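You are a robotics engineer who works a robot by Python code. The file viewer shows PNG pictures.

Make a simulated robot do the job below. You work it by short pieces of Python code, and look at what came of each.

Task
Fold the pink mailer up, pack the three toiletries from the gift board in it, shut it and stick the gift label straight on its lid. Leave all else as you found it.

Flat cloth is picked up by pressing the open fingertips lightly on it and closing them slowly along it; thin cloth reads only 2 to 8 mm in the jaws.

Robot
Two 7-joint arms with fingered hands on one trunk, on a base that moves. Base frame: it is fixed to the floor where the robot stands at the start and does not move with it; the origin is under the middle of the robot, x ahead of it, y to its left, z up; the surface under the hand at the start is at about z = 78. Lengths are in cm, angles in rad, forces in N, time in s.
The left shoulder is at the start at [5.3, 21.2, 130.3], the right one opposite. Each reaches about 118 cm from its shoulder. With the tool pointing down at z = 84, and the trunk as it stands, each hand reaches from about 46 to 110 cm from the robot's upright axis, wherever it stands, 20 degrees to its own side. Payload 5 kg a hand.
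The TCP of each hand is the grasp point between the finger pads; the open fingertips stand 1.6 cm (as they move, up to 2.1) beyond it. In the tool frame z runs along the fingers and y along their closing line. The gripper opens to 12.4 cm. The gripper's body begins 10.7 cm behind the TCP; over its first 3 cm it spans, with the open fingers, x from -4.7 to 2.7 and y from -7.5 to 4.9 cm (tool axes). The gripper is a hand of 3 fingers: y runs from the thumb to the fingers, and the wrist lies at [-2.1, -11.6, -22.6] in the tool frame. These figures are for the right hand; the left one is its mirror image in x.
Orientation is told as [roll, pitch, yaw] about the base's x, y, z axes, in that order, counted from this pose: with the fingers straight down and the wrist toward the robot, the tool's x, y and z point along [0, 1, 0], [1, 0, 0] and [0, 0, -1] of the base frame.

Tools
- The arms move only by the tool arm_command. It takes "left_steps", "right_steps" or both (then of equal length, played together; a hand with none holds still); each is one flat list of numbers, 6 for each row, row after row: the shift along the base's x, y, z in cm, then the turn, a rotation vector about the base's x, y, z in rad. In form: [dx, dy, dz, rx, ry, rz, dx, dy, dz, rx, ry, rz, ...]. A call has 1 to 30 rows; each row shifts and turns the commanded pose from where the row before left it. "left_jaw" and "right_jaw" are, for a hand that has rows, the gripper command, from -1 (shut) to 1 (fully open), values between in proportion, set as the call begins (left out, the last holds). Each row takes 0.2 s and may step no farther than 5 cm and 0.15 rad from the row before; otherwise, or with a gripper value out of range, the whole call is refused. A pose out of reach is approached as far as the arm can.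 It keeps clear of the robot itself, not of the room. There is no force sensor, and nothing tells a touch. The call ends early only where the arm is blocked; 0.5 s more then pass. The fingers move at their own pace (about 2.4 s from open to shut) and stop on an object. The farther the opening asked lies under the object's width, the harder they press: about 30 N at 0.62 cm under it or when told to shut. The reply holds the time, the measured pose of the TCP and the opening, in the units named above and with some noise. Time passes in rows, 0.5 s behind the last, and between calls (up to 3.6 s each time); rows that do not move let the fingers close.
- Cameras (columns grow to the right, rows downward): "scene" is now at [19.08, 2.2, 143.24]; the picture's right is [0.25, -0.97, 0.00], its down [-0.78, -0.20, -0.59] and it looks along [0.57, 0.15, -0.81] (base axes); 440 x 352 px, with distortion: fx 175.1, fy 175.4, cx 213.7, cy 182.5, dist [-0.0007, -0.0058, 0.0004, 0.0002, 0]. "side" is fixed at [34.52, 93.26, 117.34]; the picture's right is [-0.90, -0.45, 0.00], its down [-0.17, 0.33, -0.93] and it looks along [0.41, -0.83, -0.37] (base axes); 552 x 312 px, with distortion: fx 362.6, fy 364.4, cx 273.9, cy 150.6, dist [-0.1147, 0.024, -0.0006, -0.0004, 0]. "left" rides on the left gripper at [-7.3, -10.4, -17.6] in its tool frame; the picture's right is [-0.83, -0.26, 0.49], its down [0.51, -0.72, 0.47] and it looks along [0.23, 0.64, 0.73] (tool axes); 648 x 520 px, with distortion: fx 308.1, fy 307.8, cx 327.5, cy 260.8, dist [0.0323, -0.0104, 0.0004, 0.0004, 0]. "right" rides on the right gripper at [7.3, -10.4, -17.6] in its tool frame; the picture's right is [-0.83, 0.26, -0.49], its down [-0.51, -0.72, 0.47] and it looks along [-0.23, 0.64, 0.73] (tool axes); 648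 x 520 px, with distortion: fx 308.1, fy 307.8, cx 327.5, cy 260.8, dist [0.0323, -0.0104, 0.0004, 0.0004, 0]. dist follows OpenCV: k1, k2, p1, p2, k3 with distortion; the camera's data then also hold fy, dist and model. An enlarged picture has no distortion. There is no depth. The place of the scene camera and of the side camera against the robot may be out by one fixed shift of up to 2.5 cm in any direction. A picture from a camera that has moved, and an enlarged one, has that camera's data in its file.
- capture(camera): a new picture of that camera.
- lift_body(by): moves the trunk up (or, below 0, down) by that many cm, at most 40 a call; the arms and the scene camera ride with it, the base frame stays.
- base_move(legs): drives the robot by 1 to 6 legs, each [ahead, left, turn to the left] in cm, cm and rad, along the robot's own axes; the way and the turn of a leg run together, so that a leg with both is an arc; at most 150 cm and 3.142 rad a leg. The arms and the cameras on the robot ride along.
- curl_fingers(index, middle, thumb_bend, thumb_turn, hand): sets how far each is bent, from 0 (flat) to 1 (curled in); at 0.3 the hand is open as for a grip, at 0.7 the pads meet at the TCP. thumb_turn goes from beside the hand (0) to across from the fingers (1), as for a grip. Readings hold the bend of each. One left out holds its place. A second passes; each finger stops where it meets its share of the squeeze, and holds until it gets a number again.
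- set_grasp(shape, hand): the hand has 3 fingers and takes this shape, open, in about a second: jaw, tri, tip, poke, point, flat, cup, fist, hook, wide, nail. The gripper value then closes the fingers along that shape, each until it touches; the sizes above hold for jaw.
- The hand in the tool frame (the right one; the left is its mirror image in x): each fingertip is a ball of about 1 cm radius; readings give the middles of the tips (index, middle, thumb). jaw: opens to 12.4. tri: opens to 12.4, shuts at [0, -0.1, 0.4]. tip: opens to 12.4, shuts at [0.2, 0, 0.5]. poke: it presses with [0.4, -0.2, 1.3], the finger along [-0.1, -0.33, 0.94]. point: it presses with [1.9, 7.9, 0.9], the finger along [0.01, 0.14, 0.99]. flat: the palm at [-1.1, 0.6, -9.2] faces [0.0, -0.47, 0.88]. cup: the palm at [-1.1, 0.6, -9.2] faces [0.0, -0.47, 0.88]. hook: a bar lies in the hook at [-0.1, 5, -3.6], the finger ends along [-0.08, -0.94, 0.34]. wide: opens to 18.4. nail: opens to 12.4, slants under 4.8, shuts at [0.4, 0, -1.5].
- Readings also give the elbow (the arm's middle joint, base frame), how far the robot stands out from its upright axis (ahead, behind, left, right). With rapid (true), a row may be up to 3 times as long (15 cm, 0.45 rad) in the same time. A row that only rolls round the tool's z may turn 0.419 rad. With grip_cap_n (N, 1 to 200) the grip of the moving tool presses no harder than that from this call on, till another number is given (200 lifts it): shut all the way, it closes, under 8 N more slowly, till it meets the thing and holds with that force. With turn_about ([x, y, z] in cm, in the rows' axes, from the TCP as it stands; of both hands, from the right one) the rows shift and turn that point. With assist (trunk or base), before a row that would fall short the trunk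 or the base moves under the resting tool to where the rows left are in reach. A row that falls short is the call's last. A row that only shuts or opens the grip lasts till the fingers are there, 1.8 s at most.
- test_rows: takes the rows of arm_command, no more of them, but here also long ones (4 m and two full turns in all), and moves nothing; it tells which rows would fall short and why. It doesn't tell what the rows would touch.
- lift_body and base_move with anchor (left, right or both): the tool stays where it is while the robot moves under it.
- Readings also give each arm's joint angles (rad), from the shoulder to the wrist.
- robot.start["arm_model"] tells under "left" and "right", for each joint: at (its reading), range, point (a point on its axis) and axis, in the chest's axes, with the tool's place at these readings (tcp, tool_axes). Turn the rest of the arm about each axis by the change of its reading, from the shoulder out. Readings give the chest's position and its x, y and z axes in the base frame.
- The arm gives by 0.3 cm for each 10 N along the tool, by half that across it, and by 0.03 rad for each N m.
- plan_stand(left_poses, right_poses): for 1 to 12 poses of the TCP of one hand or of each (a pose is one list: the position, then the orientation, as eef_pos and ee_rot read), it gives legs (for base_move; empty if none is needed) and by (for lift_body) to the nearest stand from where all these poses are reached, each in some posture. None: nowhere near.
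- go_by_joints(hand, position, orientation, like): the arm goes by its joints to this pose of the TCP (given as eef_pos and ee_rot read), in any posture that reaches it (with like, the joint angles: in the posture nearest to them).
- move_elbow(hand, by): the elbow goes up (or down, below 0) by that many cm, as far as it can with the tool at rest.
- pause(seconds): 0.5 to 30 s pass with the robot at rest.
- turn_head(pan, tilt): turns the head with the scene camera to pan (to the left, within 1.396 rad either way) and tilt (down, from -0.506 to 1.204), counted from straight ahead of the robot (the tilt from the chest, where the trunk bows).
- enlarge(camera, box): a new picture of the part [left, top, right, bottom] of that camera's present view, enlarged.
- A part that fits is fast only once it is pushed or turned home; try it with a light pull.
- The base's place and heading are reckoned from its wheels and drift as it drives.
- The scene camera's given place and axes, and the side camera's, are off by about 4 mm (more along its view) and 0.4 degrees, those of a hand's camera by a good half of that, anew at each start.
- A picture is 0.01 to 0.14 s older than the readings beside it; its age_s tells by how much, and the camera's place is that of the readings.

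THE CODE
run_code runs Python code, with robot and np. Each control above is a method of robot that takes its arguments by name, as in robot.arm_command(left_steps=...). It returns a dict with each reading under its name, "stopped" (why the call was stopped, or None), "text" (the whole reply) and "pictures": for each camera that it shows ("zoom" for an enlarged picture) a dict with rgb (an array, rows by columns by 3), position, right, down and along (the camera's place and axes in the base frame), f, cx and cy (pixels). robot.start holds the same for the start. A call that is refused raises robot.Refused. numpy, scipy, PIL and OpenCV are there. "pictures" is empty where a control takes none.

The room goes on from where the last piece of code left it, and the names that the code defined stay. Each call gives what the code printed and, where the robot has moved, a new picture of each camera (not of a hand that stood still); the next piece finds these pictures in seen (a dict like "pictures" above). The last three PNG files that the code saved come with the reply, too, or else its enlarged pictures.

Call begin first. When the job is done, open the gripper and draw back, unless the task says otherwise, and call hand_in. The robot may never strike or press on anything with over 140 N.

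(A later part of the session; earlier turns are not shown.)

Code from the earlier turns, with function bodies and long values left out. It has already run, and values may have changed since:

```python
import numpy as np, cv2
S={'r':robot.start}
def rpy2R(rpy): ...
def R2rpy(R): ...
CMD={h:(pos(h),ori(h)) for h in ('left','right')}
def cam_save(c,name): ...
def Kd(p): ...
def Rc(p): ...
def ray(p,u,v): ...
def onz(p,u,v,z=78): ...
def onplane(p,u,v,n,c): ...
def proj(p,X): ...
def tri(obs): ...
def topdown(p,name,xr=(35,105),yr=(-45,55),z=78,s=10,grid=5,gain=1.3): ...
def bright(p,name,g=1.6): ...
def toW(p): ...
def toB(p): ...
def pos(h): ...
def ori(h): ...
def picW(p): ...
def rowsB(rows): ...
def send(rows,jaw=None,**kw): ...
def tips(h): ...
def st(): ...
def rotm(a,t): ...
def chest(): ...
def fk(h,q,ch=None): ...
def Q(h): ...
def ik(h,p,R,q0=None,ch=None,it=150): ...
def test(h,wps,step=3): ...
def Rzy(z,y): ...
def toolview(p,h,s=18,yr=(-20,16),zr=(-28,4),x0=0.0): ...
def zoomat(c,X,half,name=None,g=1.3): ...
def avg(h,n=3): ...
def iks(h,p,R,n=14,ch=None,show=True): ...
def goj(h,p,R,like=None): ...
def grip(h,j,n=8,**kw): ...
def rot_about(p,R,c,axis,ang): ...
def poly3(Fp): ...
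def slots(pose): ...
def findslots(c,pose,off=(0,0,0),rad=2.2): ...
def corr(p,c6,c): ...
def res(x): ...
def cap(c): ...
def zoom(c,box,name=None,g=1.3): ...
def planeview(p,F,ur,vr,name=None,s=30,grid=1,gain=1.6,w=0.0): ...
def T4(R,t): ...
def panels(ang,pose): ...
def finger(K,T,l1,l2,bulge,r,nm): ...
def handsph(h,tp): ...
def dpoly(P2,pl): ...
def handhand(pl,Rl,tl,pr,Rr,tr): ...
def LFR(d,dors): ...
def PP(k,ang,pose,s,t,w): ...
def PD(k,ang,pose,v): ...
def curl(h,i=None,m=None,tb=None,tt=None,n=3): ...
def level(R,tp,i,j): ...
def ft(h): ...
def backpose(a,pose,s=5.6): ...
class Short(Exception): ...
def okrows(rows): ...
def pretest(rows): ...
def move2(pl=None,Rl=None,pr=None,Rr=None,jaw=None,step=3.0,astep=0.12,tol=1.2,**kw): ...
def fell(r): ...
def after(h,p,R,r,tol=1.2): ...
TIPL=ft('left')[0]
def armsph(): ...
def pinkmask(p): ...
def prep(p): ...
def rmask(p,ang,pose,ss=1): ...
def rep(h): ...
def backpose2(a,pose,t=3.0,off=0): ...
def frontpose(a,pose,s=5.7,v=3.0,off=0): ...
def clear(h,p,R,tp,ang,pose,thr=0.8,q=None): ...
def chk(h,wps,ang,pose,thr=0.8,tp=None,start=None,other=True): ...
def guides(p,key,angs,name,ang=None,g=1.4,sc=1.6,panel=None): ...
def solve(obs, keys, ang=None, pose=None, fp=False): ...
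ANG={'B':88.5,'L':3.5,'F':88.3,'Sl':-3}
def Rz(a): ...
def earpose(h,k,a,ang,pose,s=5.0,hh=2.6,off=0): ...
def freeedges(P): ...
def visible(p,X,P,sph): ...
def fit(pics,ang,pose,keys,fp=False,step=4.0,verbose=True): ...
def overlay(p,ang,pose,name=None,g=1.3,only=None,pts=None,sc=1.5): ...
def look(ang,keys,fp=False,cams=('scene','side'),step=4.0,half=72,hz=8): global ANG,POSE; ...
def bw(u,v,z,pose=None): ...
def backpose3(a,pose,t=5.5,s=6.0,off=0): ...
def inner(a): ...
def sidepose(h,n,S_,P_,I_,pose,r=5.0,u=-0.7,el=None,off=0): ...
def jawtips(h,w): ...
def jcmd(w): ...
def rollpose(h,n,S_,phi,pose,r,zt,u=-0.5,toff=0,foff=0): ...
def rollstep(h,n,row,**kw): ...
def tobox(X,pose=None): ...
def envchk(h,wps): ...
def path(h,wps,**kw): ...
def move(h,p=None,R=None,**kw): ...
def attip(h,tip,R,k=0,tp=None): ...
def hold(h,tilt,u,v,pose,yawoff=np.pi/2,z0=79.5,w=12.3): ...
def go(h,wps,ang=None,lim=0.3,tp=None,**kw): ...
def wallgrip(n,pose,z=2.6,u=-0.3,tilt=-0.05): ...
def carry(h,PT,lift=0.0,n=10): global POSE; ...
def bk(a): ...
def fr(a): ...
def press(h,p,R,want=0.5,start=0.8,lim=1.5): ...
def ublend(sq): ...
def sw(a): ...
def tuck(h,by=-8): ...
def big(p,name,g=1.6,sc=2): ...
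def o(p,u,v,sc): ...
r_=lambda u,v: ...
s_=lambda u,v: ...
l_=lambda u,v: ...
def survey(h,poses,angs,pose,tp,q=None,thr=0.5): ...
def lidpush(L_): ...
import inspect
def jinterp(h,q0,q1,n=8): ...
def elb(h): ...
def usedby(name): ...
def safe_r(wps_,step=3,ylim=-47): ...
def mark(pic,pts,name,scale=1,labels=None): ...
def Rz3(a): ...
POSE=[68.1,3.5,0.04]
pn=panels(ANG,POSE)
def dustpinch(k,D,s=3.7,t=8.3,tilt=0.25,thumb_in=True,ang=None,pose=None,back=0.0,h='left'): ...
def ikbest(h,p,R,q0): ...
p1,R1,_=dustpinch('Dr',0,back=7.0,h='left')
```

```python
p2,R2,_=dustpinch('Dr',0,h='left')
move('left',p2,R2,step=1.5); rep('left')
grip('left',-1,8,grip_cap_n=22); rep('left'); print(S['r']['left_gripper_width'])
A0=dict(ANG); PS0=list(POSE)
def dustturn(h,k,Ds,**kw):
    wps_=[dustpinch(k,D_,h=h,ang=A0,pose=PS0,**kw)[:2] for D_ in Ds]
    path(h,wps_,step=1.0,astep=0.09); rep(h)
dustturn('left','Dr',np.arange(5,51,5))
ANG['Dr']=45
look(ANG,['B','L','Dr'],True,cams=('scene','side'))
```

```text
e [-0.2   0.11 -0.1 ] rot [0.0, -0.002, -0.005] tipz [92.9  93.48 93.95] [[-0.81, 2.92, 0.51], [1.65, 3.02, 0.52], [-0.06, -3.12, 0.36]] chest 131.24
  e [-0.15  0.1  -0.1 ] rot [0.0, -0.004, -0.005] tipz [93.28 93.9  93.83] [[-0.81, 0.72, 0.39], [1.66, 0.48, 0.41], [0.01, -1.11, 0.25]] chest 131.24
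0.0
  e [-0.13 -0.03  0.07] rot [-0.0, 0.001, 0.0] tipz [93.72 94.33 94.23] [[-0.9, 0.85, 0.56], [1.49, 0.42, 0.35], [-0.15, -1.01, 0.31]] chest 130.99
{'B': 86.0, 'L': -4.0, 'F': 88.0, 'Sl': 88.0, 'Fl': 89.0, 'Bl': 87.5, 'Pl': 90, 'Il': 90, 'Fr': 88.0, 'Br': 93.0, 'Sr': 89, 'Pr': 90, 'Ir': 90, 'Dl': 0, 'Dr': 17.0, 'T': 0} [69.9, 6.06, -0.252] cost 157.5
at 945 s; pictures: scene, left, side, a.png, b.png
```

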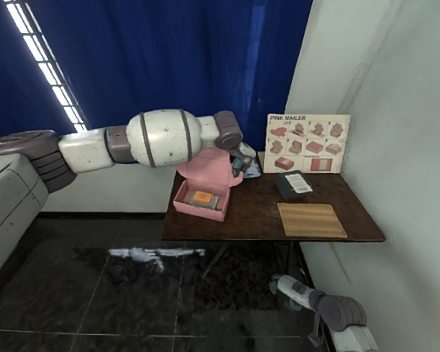

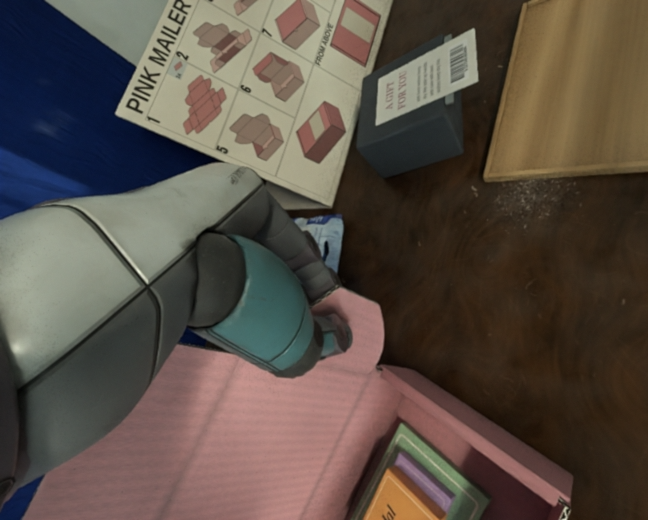

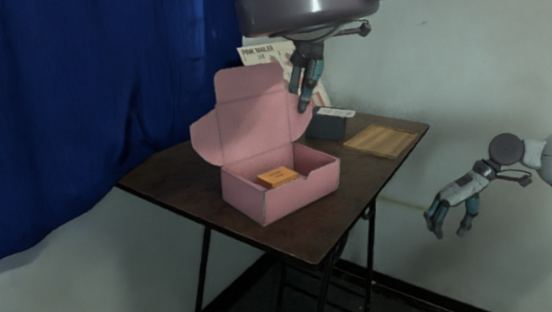

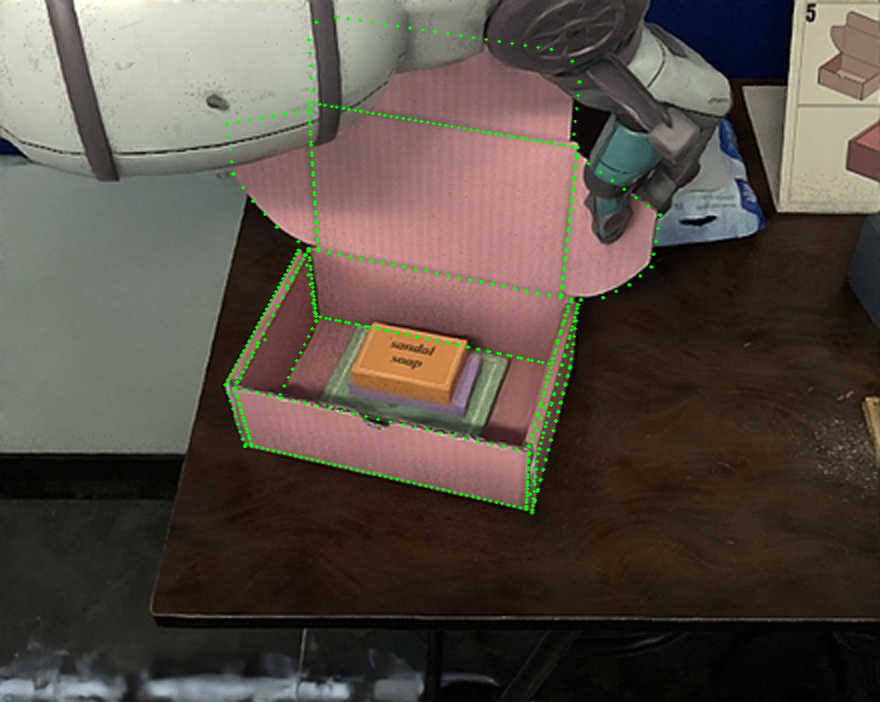

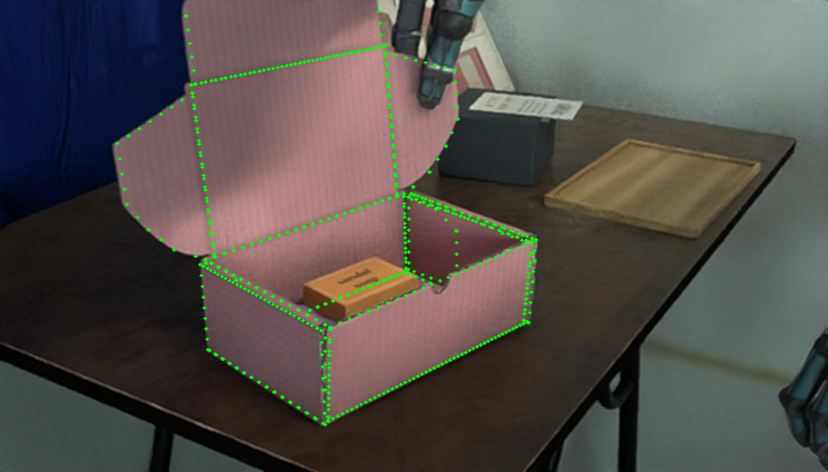

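```python
look(ANG,['Dr','L'],True,cams=('scene','side','left'),step=2.0)
ph,Rh=wallgrip('r',POSE,z=5.0,u=-1.0,tilt=-0.65)
print(np.round(ph,1),np.round(R2rpy(Rh),2),np.round(Rh,2))
print(clear('right',ph,Rh,jawtips('right',4),ANG,POSE,thr=1.0))
print(handhand(pos('left'),ori('left'),ft('left') if False else jawtips('left',0.3),ph,Rh,jawtips('right',4)))
q_,e_=ik('right',ph,Rh,np.array([0.6,0.4,-0.3,2.0,1.1,-1.3,-0.7])); print(np.round(q_,2),e_,np.round(fk('right',q_)[2],0))
safe_r([([41,-17,74.],rpy2R([0,-0.05,0.9])),([44,-14,84.],rpy2R([-0.2,-0.1,1.2]))])
```

```text
{'B': 86.0, 'L': -4.0, 'F': 88.0, 'Sl': 88.0, 'Fl': 89.0, 'Bl': 87.5, 'Pl': 90, 'Il': 90, 'Fr': 88.0, 'Br': 93.0, 'Sr': 89, 'Pr': 90, 'Ir': 90, 'Dl': 0, 'Dr': 18.0, 'T': 0} [69.9, 6.06, -0.257] cost 263.0
[66.3 -3.8 83.2] [-0.65  0.    1.31] [[-0.77  0.25  0.59]
 [ 0.2   0.97 -0.15]
 [-0.61  0.   -0.8 ]]

('cam', 'wrist', np.float64(5.7))
[ 0.6   0.38 -0.52  2.02  0.44 -1.11 -0.84] 0.00032192539726125035 [[  5. -13. 130.]
 [  5. -21. 130.]
 [  8. -26. 117.]
 [ 19. -37.  87.]
 [ 31. -29.  90.]
 [ 52. -12. 102.]
 [ 55.  -9.  99.]]
[ 40.9 -16.8  74.2] elb [ -7.9 -36.8  86.9] [-0.01  0.33 -0.01  2.27  0.74 -1.3  -0.66]
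[ 44.  -13.9  84.1] elb [ -0.8 -40.7  86.8] [ 0.14  0.43 -0.08  2.39  0.83 -1.4  -0.77]
at 948 s; pictures: scene, right, side, a.png, b.png, c.png
```

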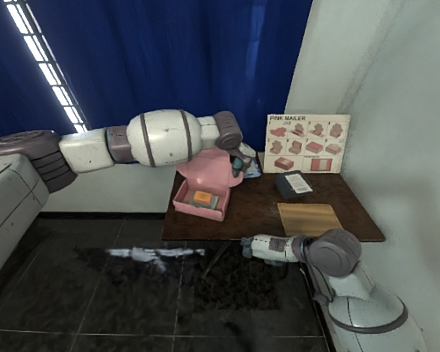

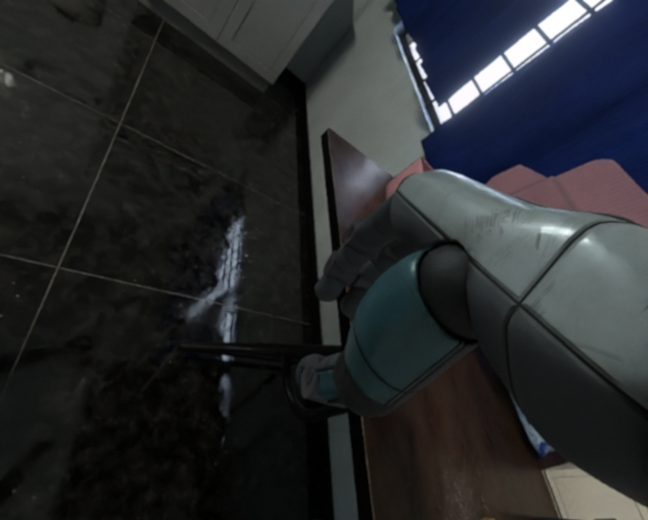

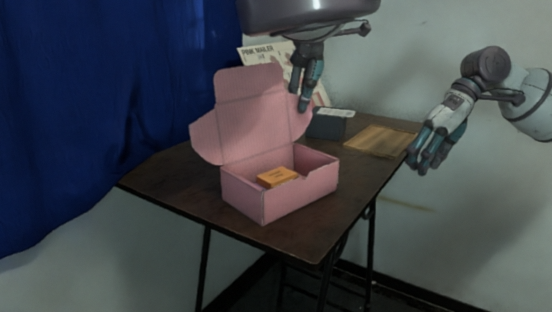

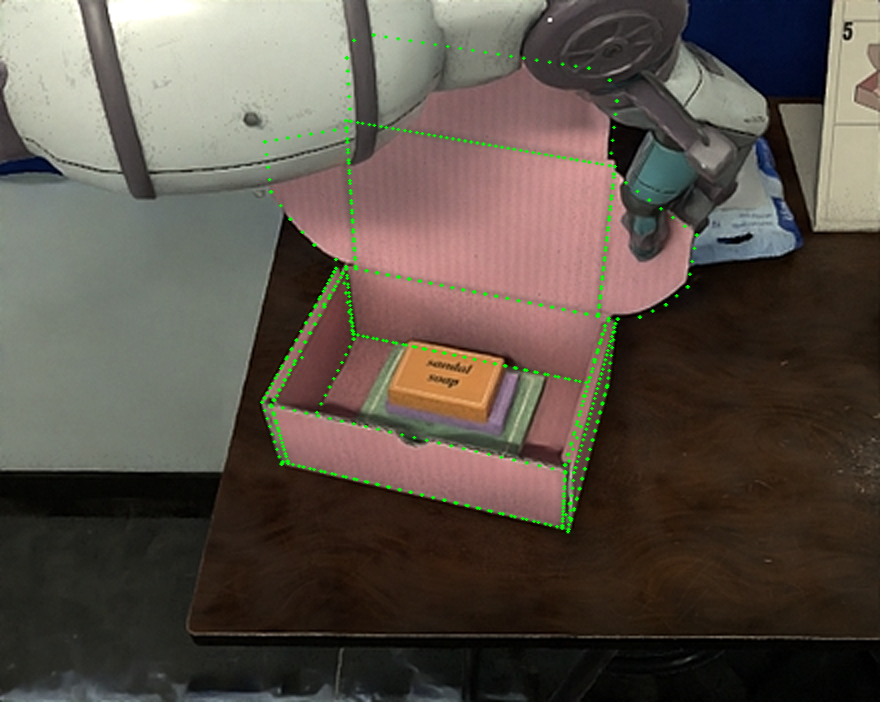

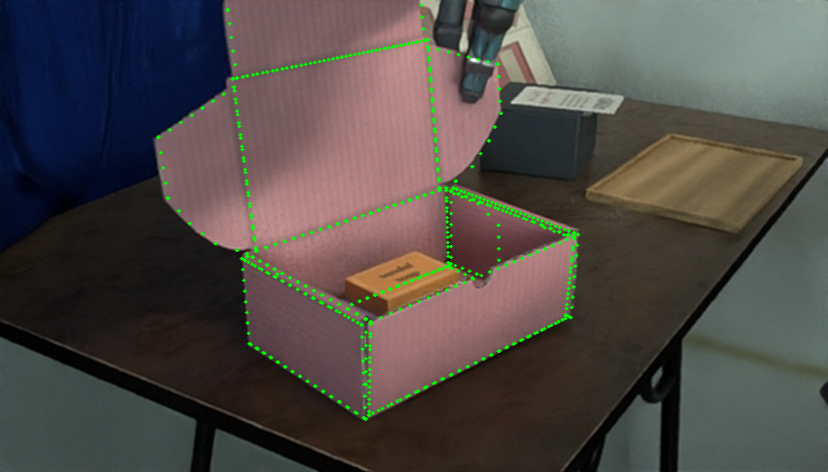

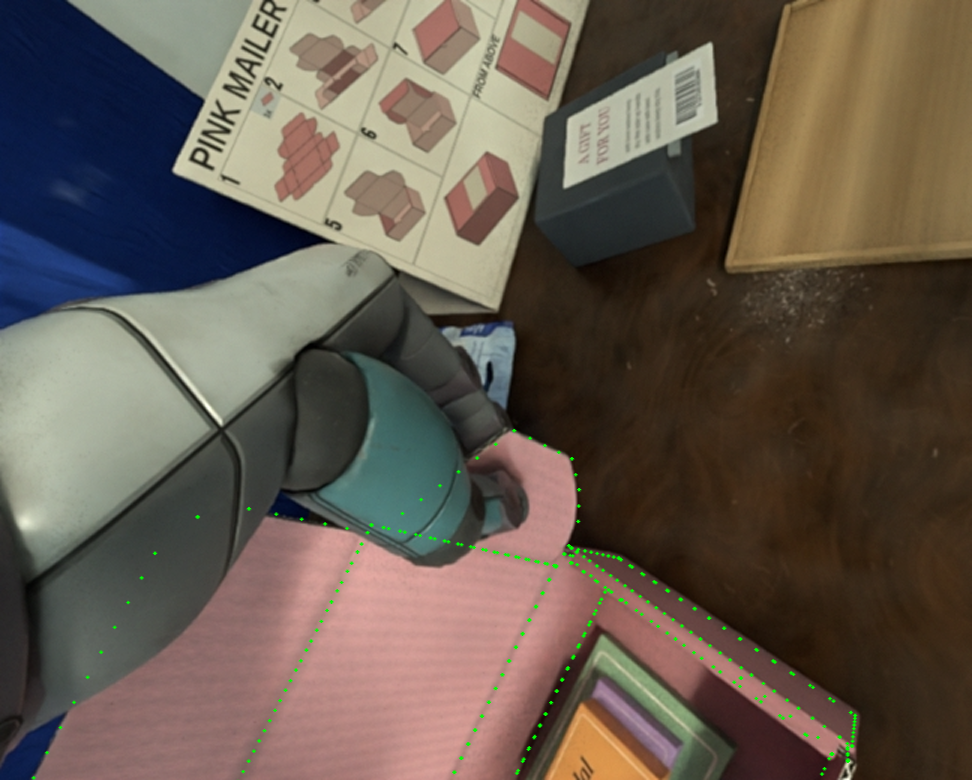

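```python
zt=Rh[:,2]
go('right',[(ph-zt*14+np.array([-2,-3,-2.]),Rh),(ph-zt*6,Rh)],step=2.5,tp=jawtips('right',4)); rep('right')
go('right',[(ph,Rh)],step=1.2,tp=jawtips('right',4)); rep('right')
grip('right',-1,8,grip_cap_n=15); rep('right'); print(S['r']['right_gripper_width'])
look(ANG,['Dr','L'],True,cams=('scene','side'),step=2.0)
```

```text
err right [-0.27  0.19  0.23]
  e [-0.27  0.19  0.23] rot [0.004, -0.002, -0.005] tipz [87.21 88.71 87.83] [[0.93, 2.99, 0.5], [-1.57, 2.9, 0.52], [0.03, -3.1, 0.38]] chest 131.02
  e [-0.05  0.07  0.18] rot [0.004, -0.002, -0.005] tipz [82.38 83.88 83.  ] [[0.93, 2.99, 0.5], [-1.57, 2.9, 0.52], [0.03, -3.1, 0.38]] chest 130.99
  e [-0.06  0.11  0.18] rot [0.006, -0.003, -0.005] tipz [82.39 84.02 83.09] [[0.9, 1.15, 0.5], [-1.53, 1.25, 0.31], [0.01, -1.21, 0.29]] chest 130.99
0.57
{'B': 86.0, 'L': -4.5, 'F': 88.0, 'Sl': 88.0, 'Fl': 89.0, 'Bl': 87.5, 'Pl': 90, 'Il': 90, 'Fr': 88.0, 'Br': 93.0, 'Sr': 89, 'Pr': 90, 'Ir': 90, 'Dl': 0, 'Dr': 21.0, 'T': 0} [70.14, 6.06, -0.262] cost 117.0
at 956 s; pictures: scene, right, side, a.png, b.png
```

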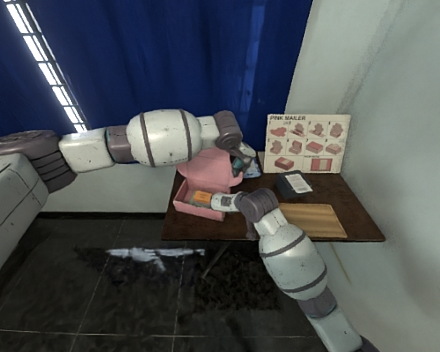

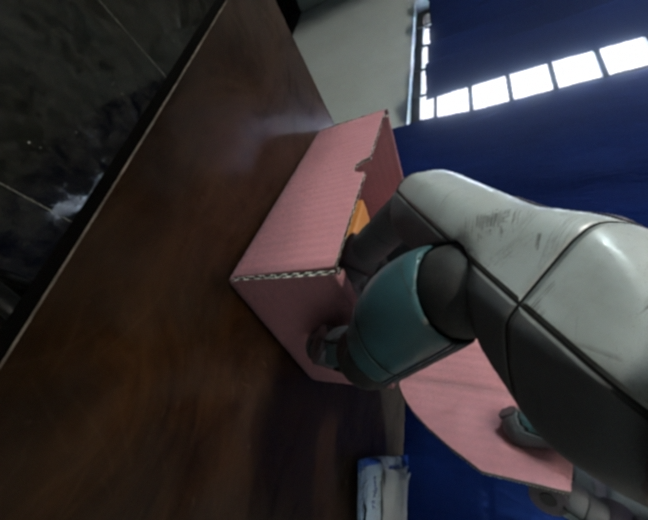

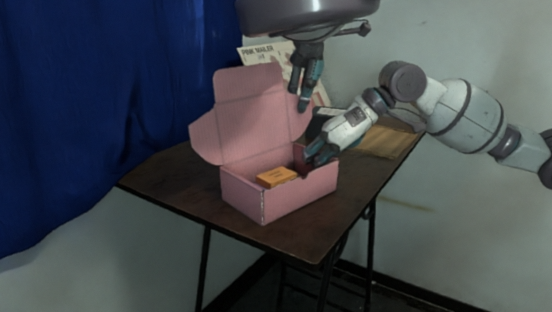

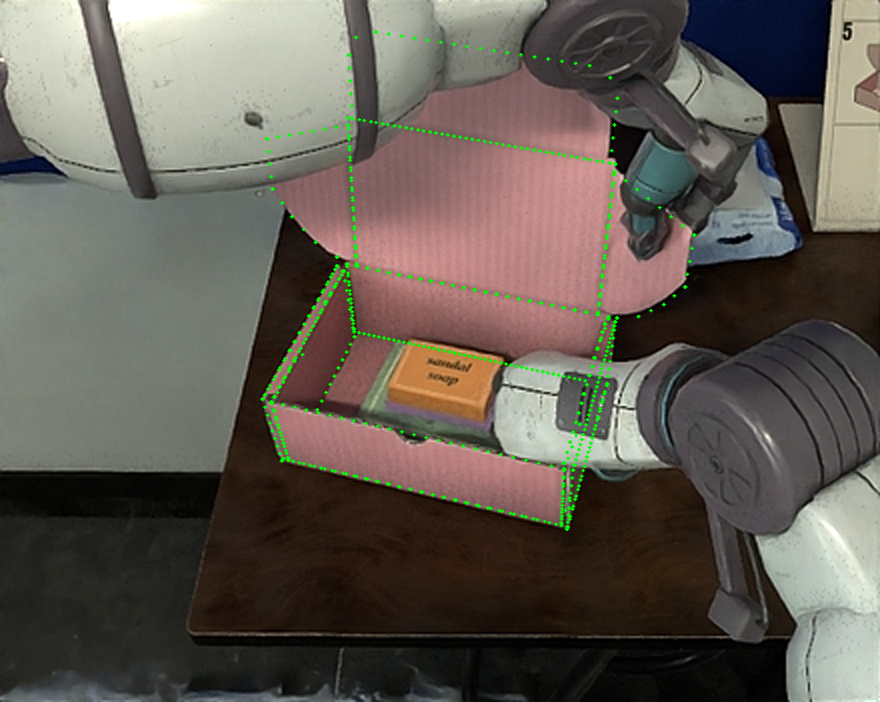

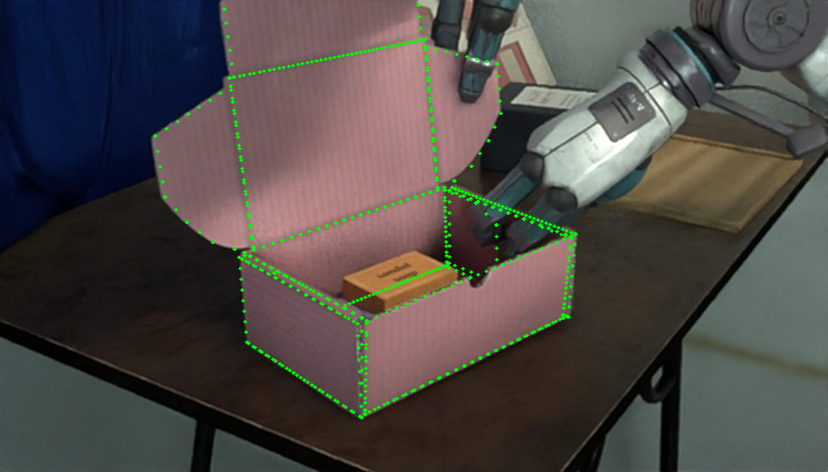

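```python
cpt=PP('Dr',ANG,POSE,0,6,0); print(np.round(cpt,2),np.round(PP('Dr',A0,PS0,0,6,0),2))
pr0,Rr0=CMD['right'][0].copy(),CMD['right'][1].copy()
wps_=[]
for a_ in np.linspace(0.05,0.30,6):
    M_=Rz3(a_); wps_.append((cpt+M_@(pr0-cpt),M_@Rr0))
path('right',wps_,step=0.8,astep=0.05); rep('right')
M_=Rz3(0.30); c_=cpt+M_@(np.array([POSE[0],POSE[1],cpt[2]])-cpt); POSE=[c_[0],c_[1],POSE[2]+0.30]; ANG['Dr']=38
look(ANG,['Dr','L'],True,cams=('scene','side'),step=3.0)
```

```text
[75.4  -5.24 91.35] [76.46 -5.72 91.36]
  e [-0.22  0.1  -0.07] rot [0.006, -0.004, -0.009] tipz [82.16 83.77 82.84] [[0.79, 1.34, 0.56], [-1.53, 1.25, 0.31], [0.01, -1.21, 0.29]] chest 130.91
{'B': 86.0, 'L': -5.2, 'F': 88.0, 'Sl': 88.0, 'Fl': 89.0, 'Bl': 87.5, 'Pl': 90, 'Il': 90, 'Fr': 88.0, 'Br': 93.0, 'Sr': 89, 'Pr': 90, 'Ir': 90, 'Dl': 0, 'Dr': 38.8, 'T': 0} [67.515, 4.18, -0.022] cost 138.0
at 959 s; pictures: scene, right, side, a.png, b.png
```

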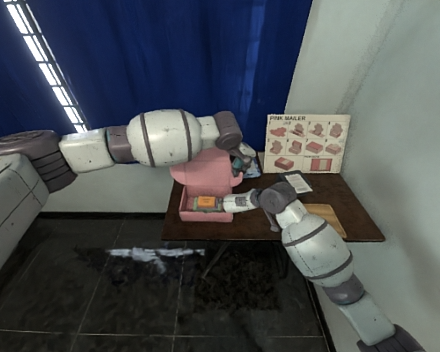

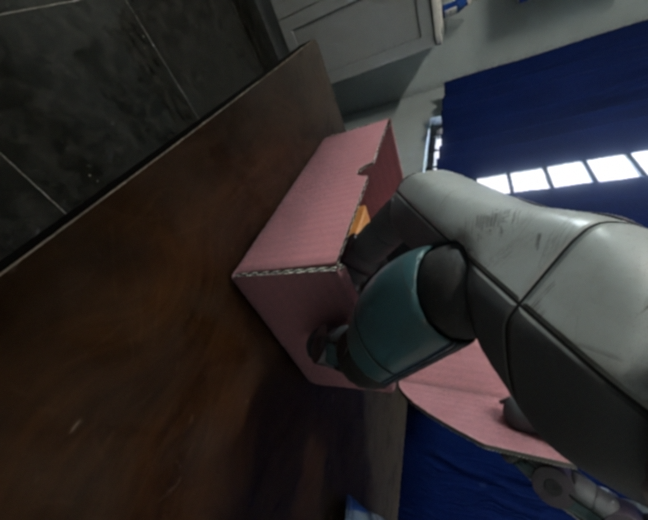

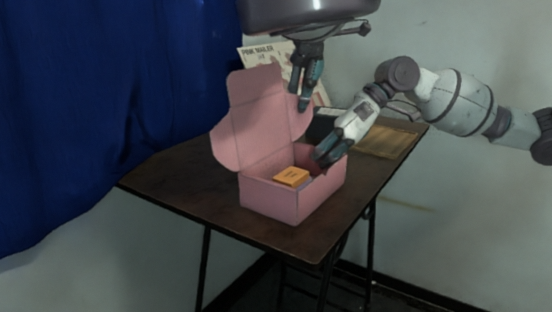

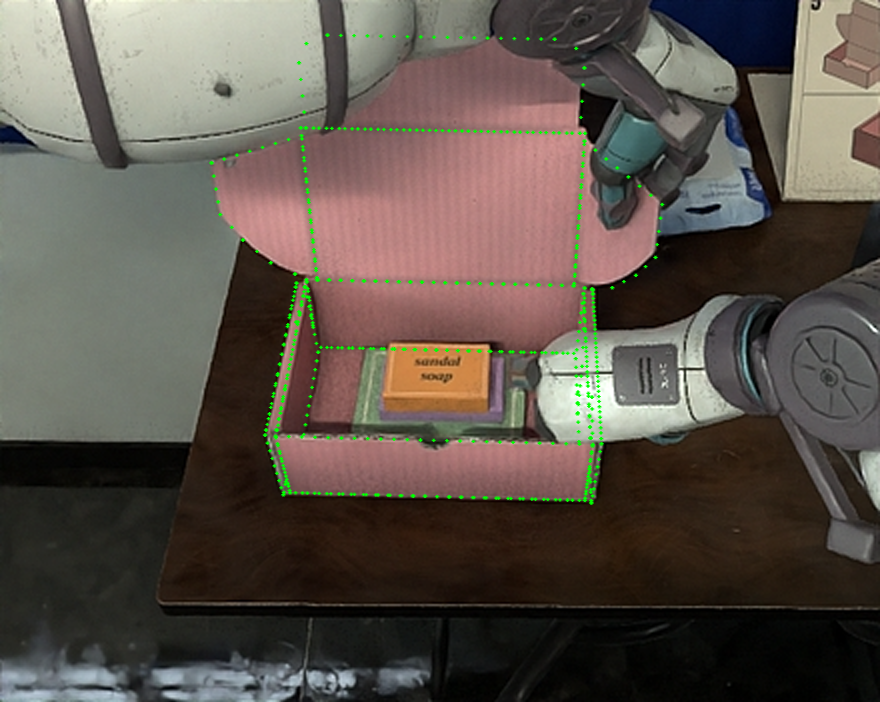

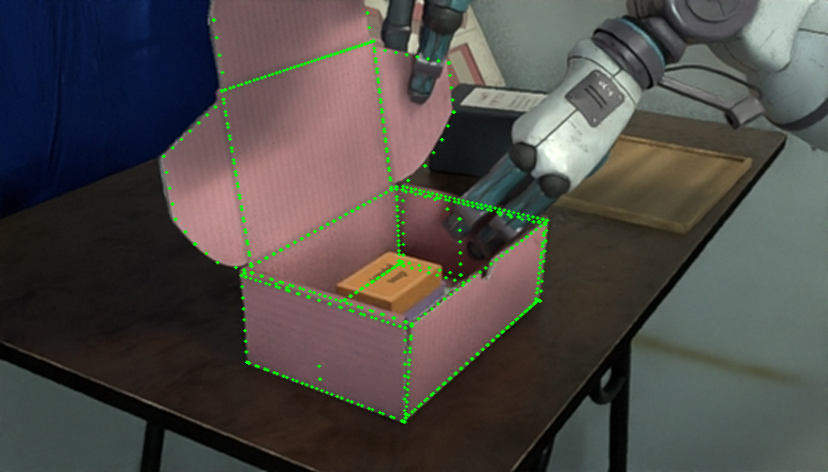

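```python
def creaseturn(h,k,dD,ang=None,pose=None,n=None,astep=0.08,check=True):
    ang=dict(ang or ANG); pose=pose or POSE
    F0=panels(ang,pose)[k][0]
    p_,R_=CMD[h][0].copy(),CMD[h][1].copy()
    wps_=[]
    n=n or max(1,int(abs(dD)/5))
    for d_ in np.linspace(0,dD,n+1)[1:]:
        a=dict(ang); a[k]=ang.get(k,0)+d_
        M=panels(a,pose)[k][0]@np.linalg.inv(F0)
        wps_.append((M[:3,:3]@p_+M[:3,3],M[:3,:3]@R_))
    oh='right' if h=='left' else 'left'
    if check:
        hh=[handhand(*( (w_[0],w_[1],jawtips(h,0.3),pos(oh),ori(oh),jawtips(oh,0.5)) if h=='left' else (pos(oh),ori(oh),jawtips(oh,0.5),w_[0],w_[1],jawtips(h,0.3)))) for w_ in wps_]
        m_=min(hh,key=lambda t:t[2]); print('hand-hand',m_)
        if m_[2]<0.5: raise Short()
    path(h,wps_,step=1.0,astep=astep); rep(h)
    ANG[k]=ang.get(k,0)+dD
creaseturn('left','Dr',45)
look(ANG,['Dr','L'],True,cams=('scene','side'),step=3.0)
```

```text
hand-hand ('idx_tip', 'palm', np.float64(8.4))
  e [-0.06 -0.02 -0.06] rot [-0.007, -0.001, 0.002] tipz [94.12 94.32 94.14] [[-0.97, 0.81, 0.39], [1.64, 0.58, 0.47], [-0.13, -0.97, 0.39]] chest 130.95
{'B': 86.0, 'L': -4.5, 'F': 88.0, 'Sl': 88.0, 'Fl': 89.0, 'Bl': 87.5, 'Pl': 90, 'Il': 90, 'Fr': 88.0, 'Br': 93.0, 'Sr': 89, 'Pr': 90, 'Ir': 90, 'Dl': 0, 'Dr': 84.5, 'T': 0} [67.515, 4.12, -0.019] cost 139.0
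at 963 s; pictures: scene, left, side, a.png, b.png
```

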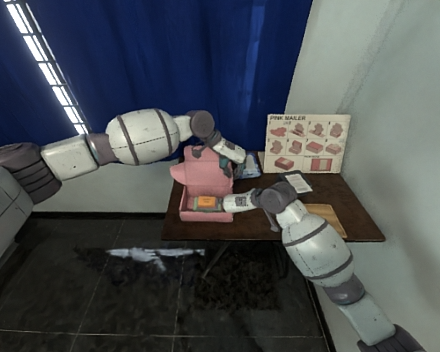

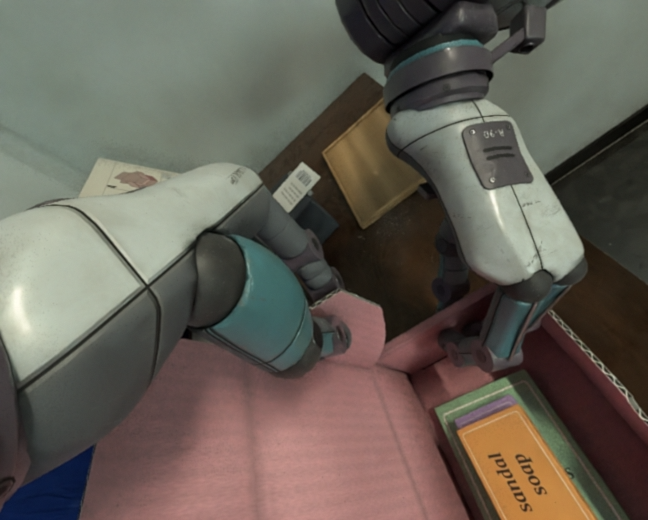

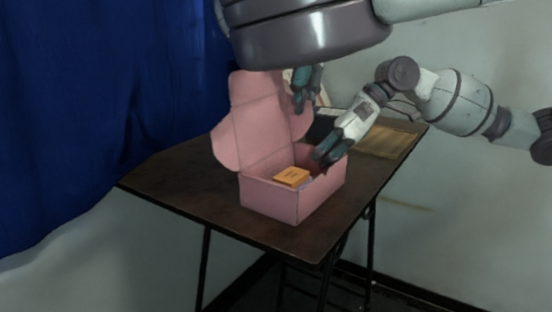

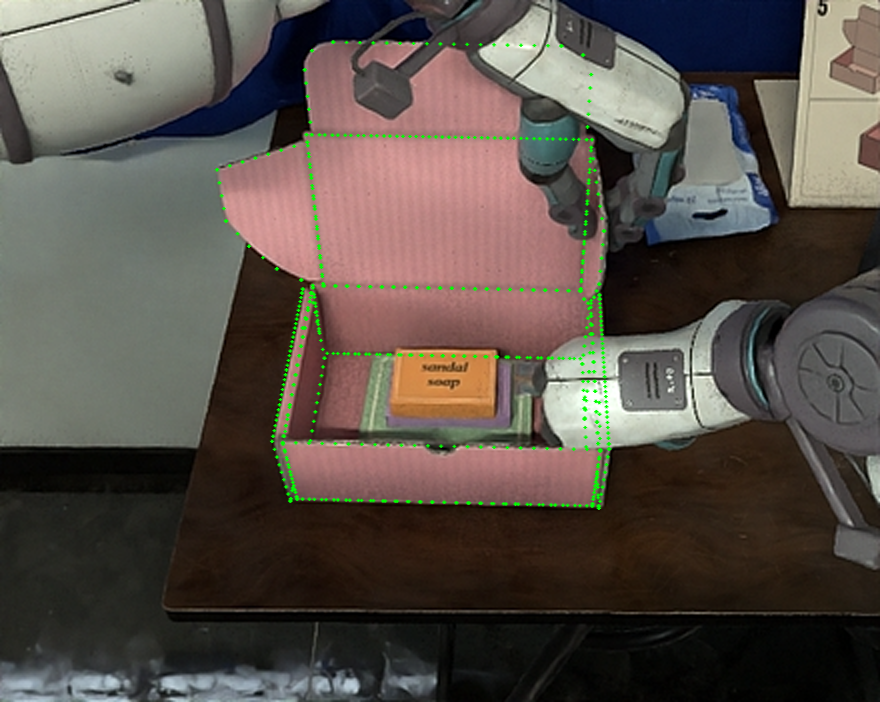

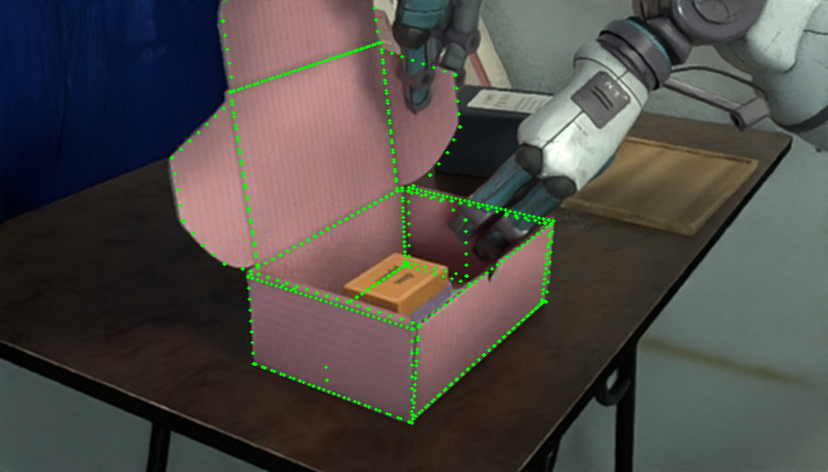

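```python
creaseturn('left','Dr',31)
look(ANG,['Dr','L','T'],True,cams=('scene','side'),step=3.0)
st()
```

```text
hand-hand ('idx_dist', 'palm', np.float64(7.5))
  e [-0.15  0.09 -0.01] rot [-0.001, 0.004, 0.0] tipz [94.08 94.37 94.13] [[-0.98, 0.79, 0.5], [1.58, 0.44, 0.5], [-0.16, -1.07, 0.34]] chest 130.93
{'B': 86.0, 'L': -4.5, 'F': 88.0, 'Sl': 88.0, 'Fl': 89.0, 'Bl': 87.5, 'Pl': 90, 'Il': 90, 'Fr': 88.0, 'Br': 93.0, 'Sr': 89, 'Pr': 90, 'Ir': 90, 'Dl': 0, 'Dr': 113.2, 'T': 3.0} [67.575, 4.12, -0.015] cost 144.8
left [72.53 -4.27 94.61] [ 0.13 -0.11 -2.15] w 0.0 jaw bend [0.7, 0.71, 0.7, 1.0] elb [ 47.31  38.44 116.5 ] q [ 1.6   0.44 -1.34  1.32  1.98 -1.29 -1.45] 
   tips [[71.3, -4.49, 94.08], [73.64, -5.56, 94.37], [73.0, -3.35, 94.13]]
right [66.05 -6.47 83.1 ] [-0.65 -0.    1.6 ] w 0.51 jaw bend [0.68, 0.69, 0.69, 1.0] elb [ 18.51 -40.13  88.56] q [ 0.59  0.44 -0.42  1.97  0.83 -1.12 -1.25] 
   tips [[65.64, -5.36, 82.18], [67.41, -5.18, 83.79], [66.25, -7.67, 82.86]]
t 965.3 base [-5.45, 32.61, -0.112] chest [  3.27   0.04 130.93]
at 965 s; pictures: scene, left, side, a.png, b.png
```

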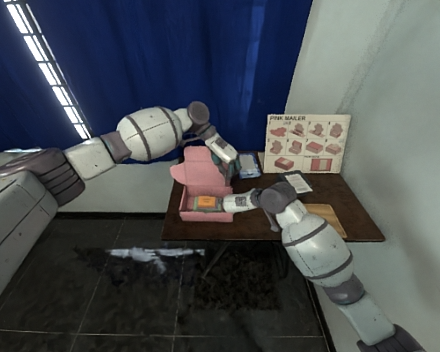

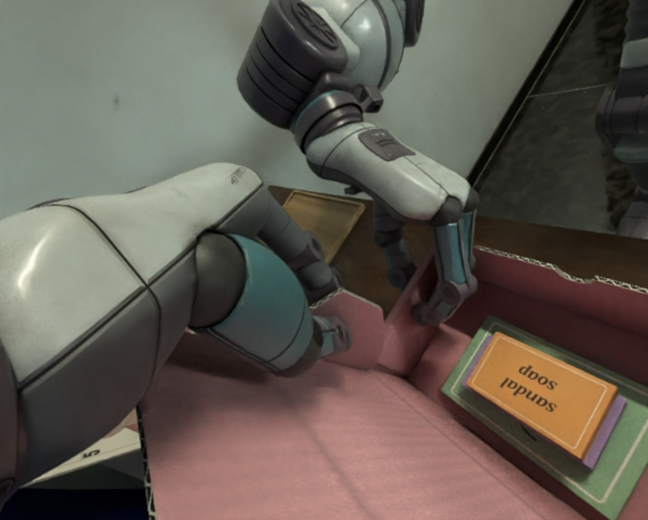

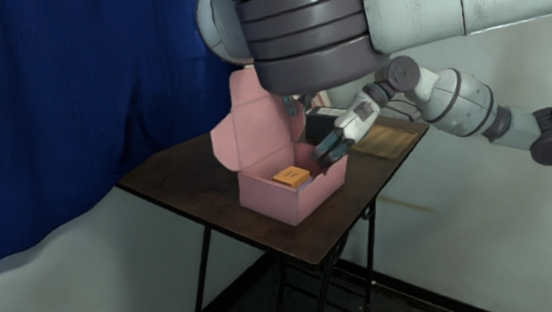

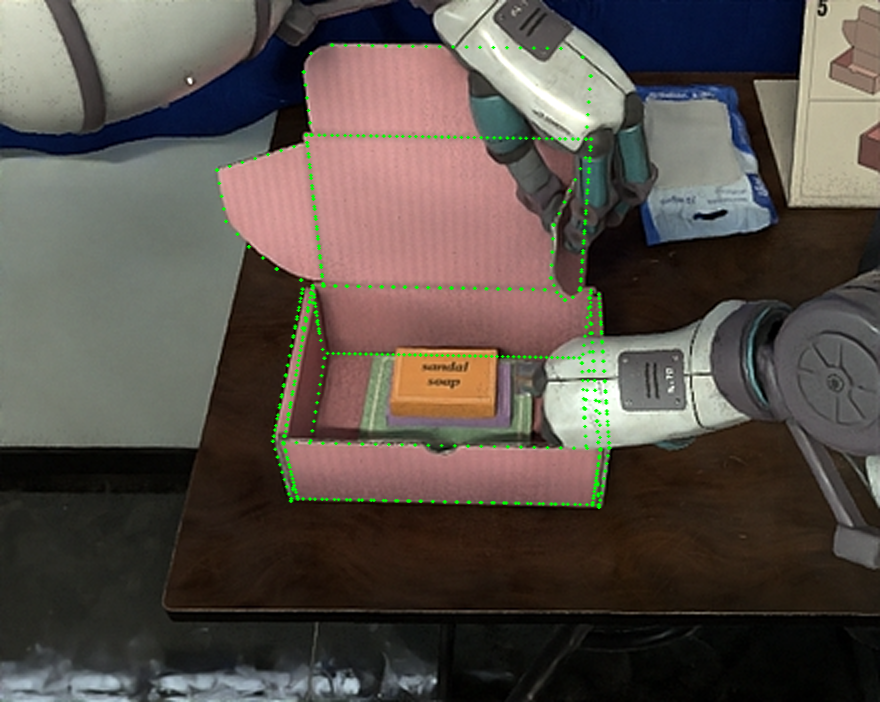

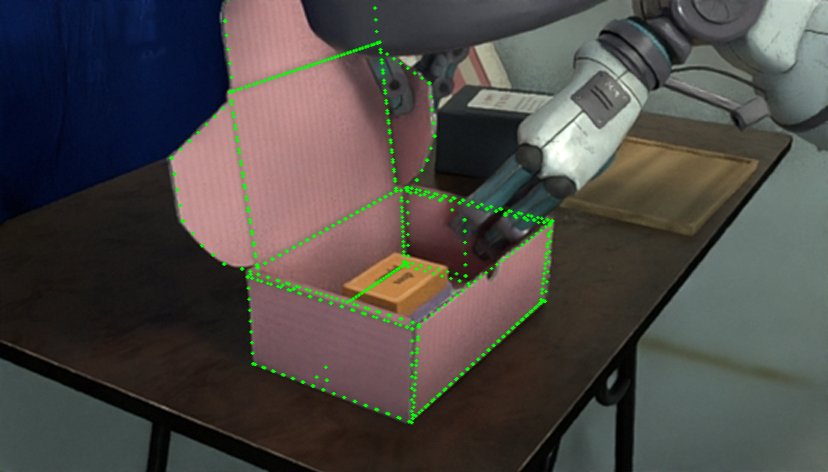

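```python
creaseturn('left','Dr',-27)
grip('left',jcmd(4),6); rep('left')
ANG['T']=0
look(ANG,['Dr','L'],True,cams=('scene','left'),step=3.0)
```

```text
hand-hand ('idx_dist', 'palm', np.float64(7.5))
  e [-0.37  0.04  0.06] rot [-0.008, 0.004, -0.006] tipz [94.12 94.34 94.29] [[-1.02, 0.68, 0.51], [1.55, 0.63, 0.57], [-0.16, -1.07, 0.34]] chest 130.91
  e [-0.17  0.09  0.06] rot [-0.007, -0.002, -0.001] tipz [94.3  94.55 94.11] [[-0.81, 2.87, 0.47], [1.47, 2.93, 0.48], [0.02, -3.17, 0.42]] chest 130.91
{'B': 86.0, 'L': -3.8, 'F': 88.0, 'Sl': 88.0, 'Fl': 89.0, 'Bl': 87.5, 'Pl': 90, 'Il': 90, 'Fr': 88.0, 'Br': 93.0, 'Sr': 89, 'Pr': 90, 'Ir': 90, 'Dl': 0, 'Dr': 74.2, 'T': 0} [67.635, 4.06, -0.015] cost 631.9
at 970 s; pictures: scene, left, side, a.png, b.png
```

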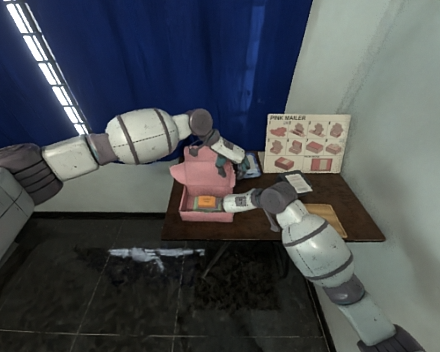

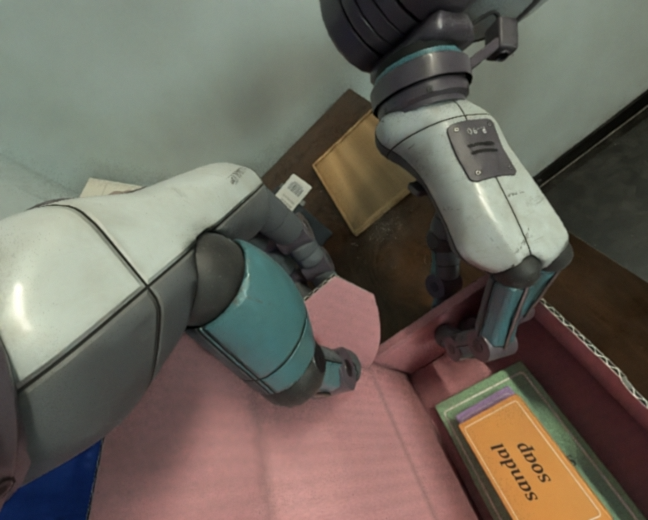

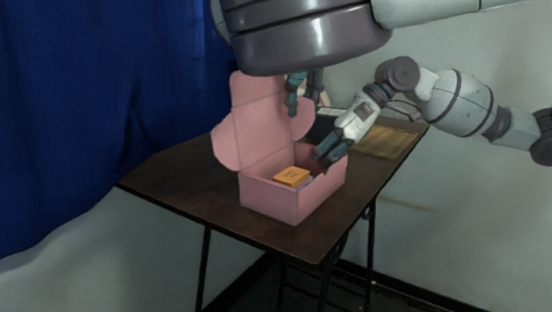

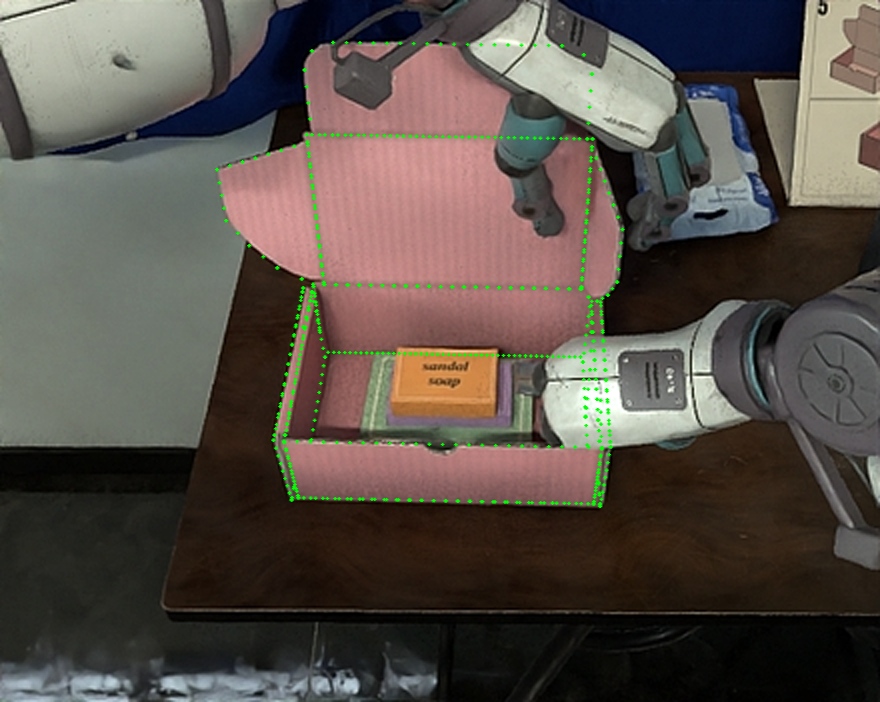

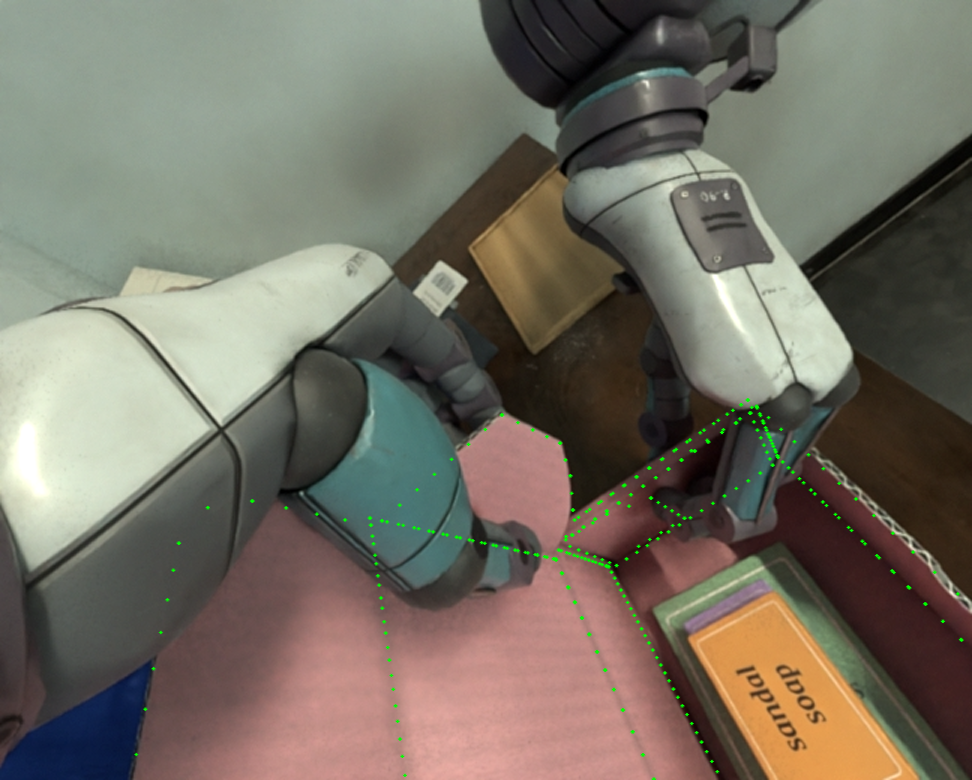

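```python
for s_ in (3.7,4.4):
  for tl in (0.25,0.5,0.7):
    for t_ in (8.3,):
        p_,R_,a_=dustpinch('Dr',139,s=s_,t=t_,tilt=tl,h='left')
        q_,e_=ik('left',p_,R_,Q('left'))
        a_['Dr']=130
        c_=clear('left',p_,R_,jawtips('left',0.3),a_,POSE,thr=1.0,q=q_)
        c_='; '.join(s for s in (c_ or '').split(';') if '/Dr' not in s)
        print(s_,tl,t_,np.round(R2rpy(R_),2),'e',round(e_,2),np.round(q_,2),np.round(fk('left',q_)[2][3],0),c_,handhand(p_,R_,jawtips('left',0.3),pos('right'),ori('right'),jawtips('right',0.5)))
```

```text
3.7 0.25 8.3 [ 0.16 -0.1  -2.44] e 0.0 [ 1.64  0.38 -1.36  1.19  2.04 -1.49 -1.74] [ 49.  36. 117.]  thb_prox/T -0.3;  thb_dist/T -0.1;  thb_dist/L -0.1;  thb_prox/L 0.2;  thb_tip/L 0.6;  ('idx_tip', 'mid_prox', np.float64(7.6))
3.7 0.5 8.3 [ 0.41 -0.1  -2.44] e 0.0 [ 1.56  0.5  -1.28  1.35  2.02 -1.31 -1.86] [ 46.  41. 115.]  thb_tip/L 0.6;  thb_dist/L 0.6;  thb_prox/T 0.7;  thb_dist/T 0.7;  thb_prox/L 0.8;  ('idx_prox', 'palm', np.float64(6.9))
3.7 0.7 8.3 [ 0.61 -0.1  -2.44] e 0.0 [ 1.47  0.57 -1.22  1.45  2.03 -1.17 -1.98] [ 43.  44. 112.]  thb_tip/L 0.6;  thb_dist/L 0.7;  ('idx_prox', 'palm', np.float64(6.4))
4.4 0.25 8.3 [ 0.16 -0.1  -2.44] e 0.0 [ 1.63  0.4  -1.36  1.21  2.04 -1.49 -1.74] [ 49.  37. 117.]  thb_prox/T 0.1;  thb_dist/T 0.4;  thb_dist/L 0.4;  thb_prox/L 0.6;  ('idx_tip', 'mid_prox', np.float64(7.2))
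4.4 0.5 8.3 [ 0.41 -0.1  -2.44] e 0.0 [ 1.55  0.51 -1.28  1.37  2.03 -1.3  -1.86] [ 46.  42. 115.]  ('idx_prox', 'palm', np.float64(6.7))
4.4 0.7 8.3 [ 0.61 -0.1  -2.44] e 0.0 [ 1.47  0.58 -1.22  1.47  2.03 -1.16 -1.98] [ 43.  45. 112.]  ('idx_prox', 'palm', np.float64(6.2))
at 970 s; pictures: none, as the robot has not moved
```

```python
p_,R_,_=dustpinch('Dr',75,s=4.1,t=8.3,tilt=0.45,h='left')
move('left',p_,R_,step=1.0); rep('left')
grip('left',-1,8,grip_cap_n=25); rep('left')
ANG['Dr']=74
creaseturn('left','Dr',58)
ANG['Dr']=126
look(ANG,['Dr','L'],True,cams=('scene','side'),step=3.0)
```

```text
e [-0.25 -0.01 -0.07] rot [-0.002, -0.0, -0.002] tipz [93.69 94.39 94.19] [[-0.81, 2.87, 0.47], [1.47, 2.93, 0.48], [0.02, -3.17, 0.42]] chest 131.06
  e [-0.21 -0.01 -0.1 ] rot [-0.002, -0.002, -0.004] tipz [93.8  94.45 94.18] [[-0.91, 0.76, 0.36], [1.63, 0.62, 0.52], [-0.1, -1.1, 0.29]] chest 131.06
hand-hand ('idx_prox', 'palm', np.float64(6.2))
  e [-0.25 -0.06  0.1 ] rot [-0.002, 0.002, -0.0] tipz [93.9  94.67 94.18] [[-0.7, 0.82, 0.48], [1.62, 0.56, 0.48], [0.06, -0.96, 0.28]] chest 131.05
{'B': 86.0, 'L': -6.8, 'F': 88.0, 'Sl': 88.0, 'Fl': 89.0, 'Bl': 87.5, 'Pl': 90, 'Il': 90, 'Fr': 88.0, 'Br': 93.0, 'Sr': 89, 'Pr': 90, 'Ir': 90, 'Dl': 0, 'Dr': 126.8, 'T': 0} [66.915, 4.24, 0.041] cost 157.3
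at 980 s; pictures: scene, left, side, a.png, b.png
```

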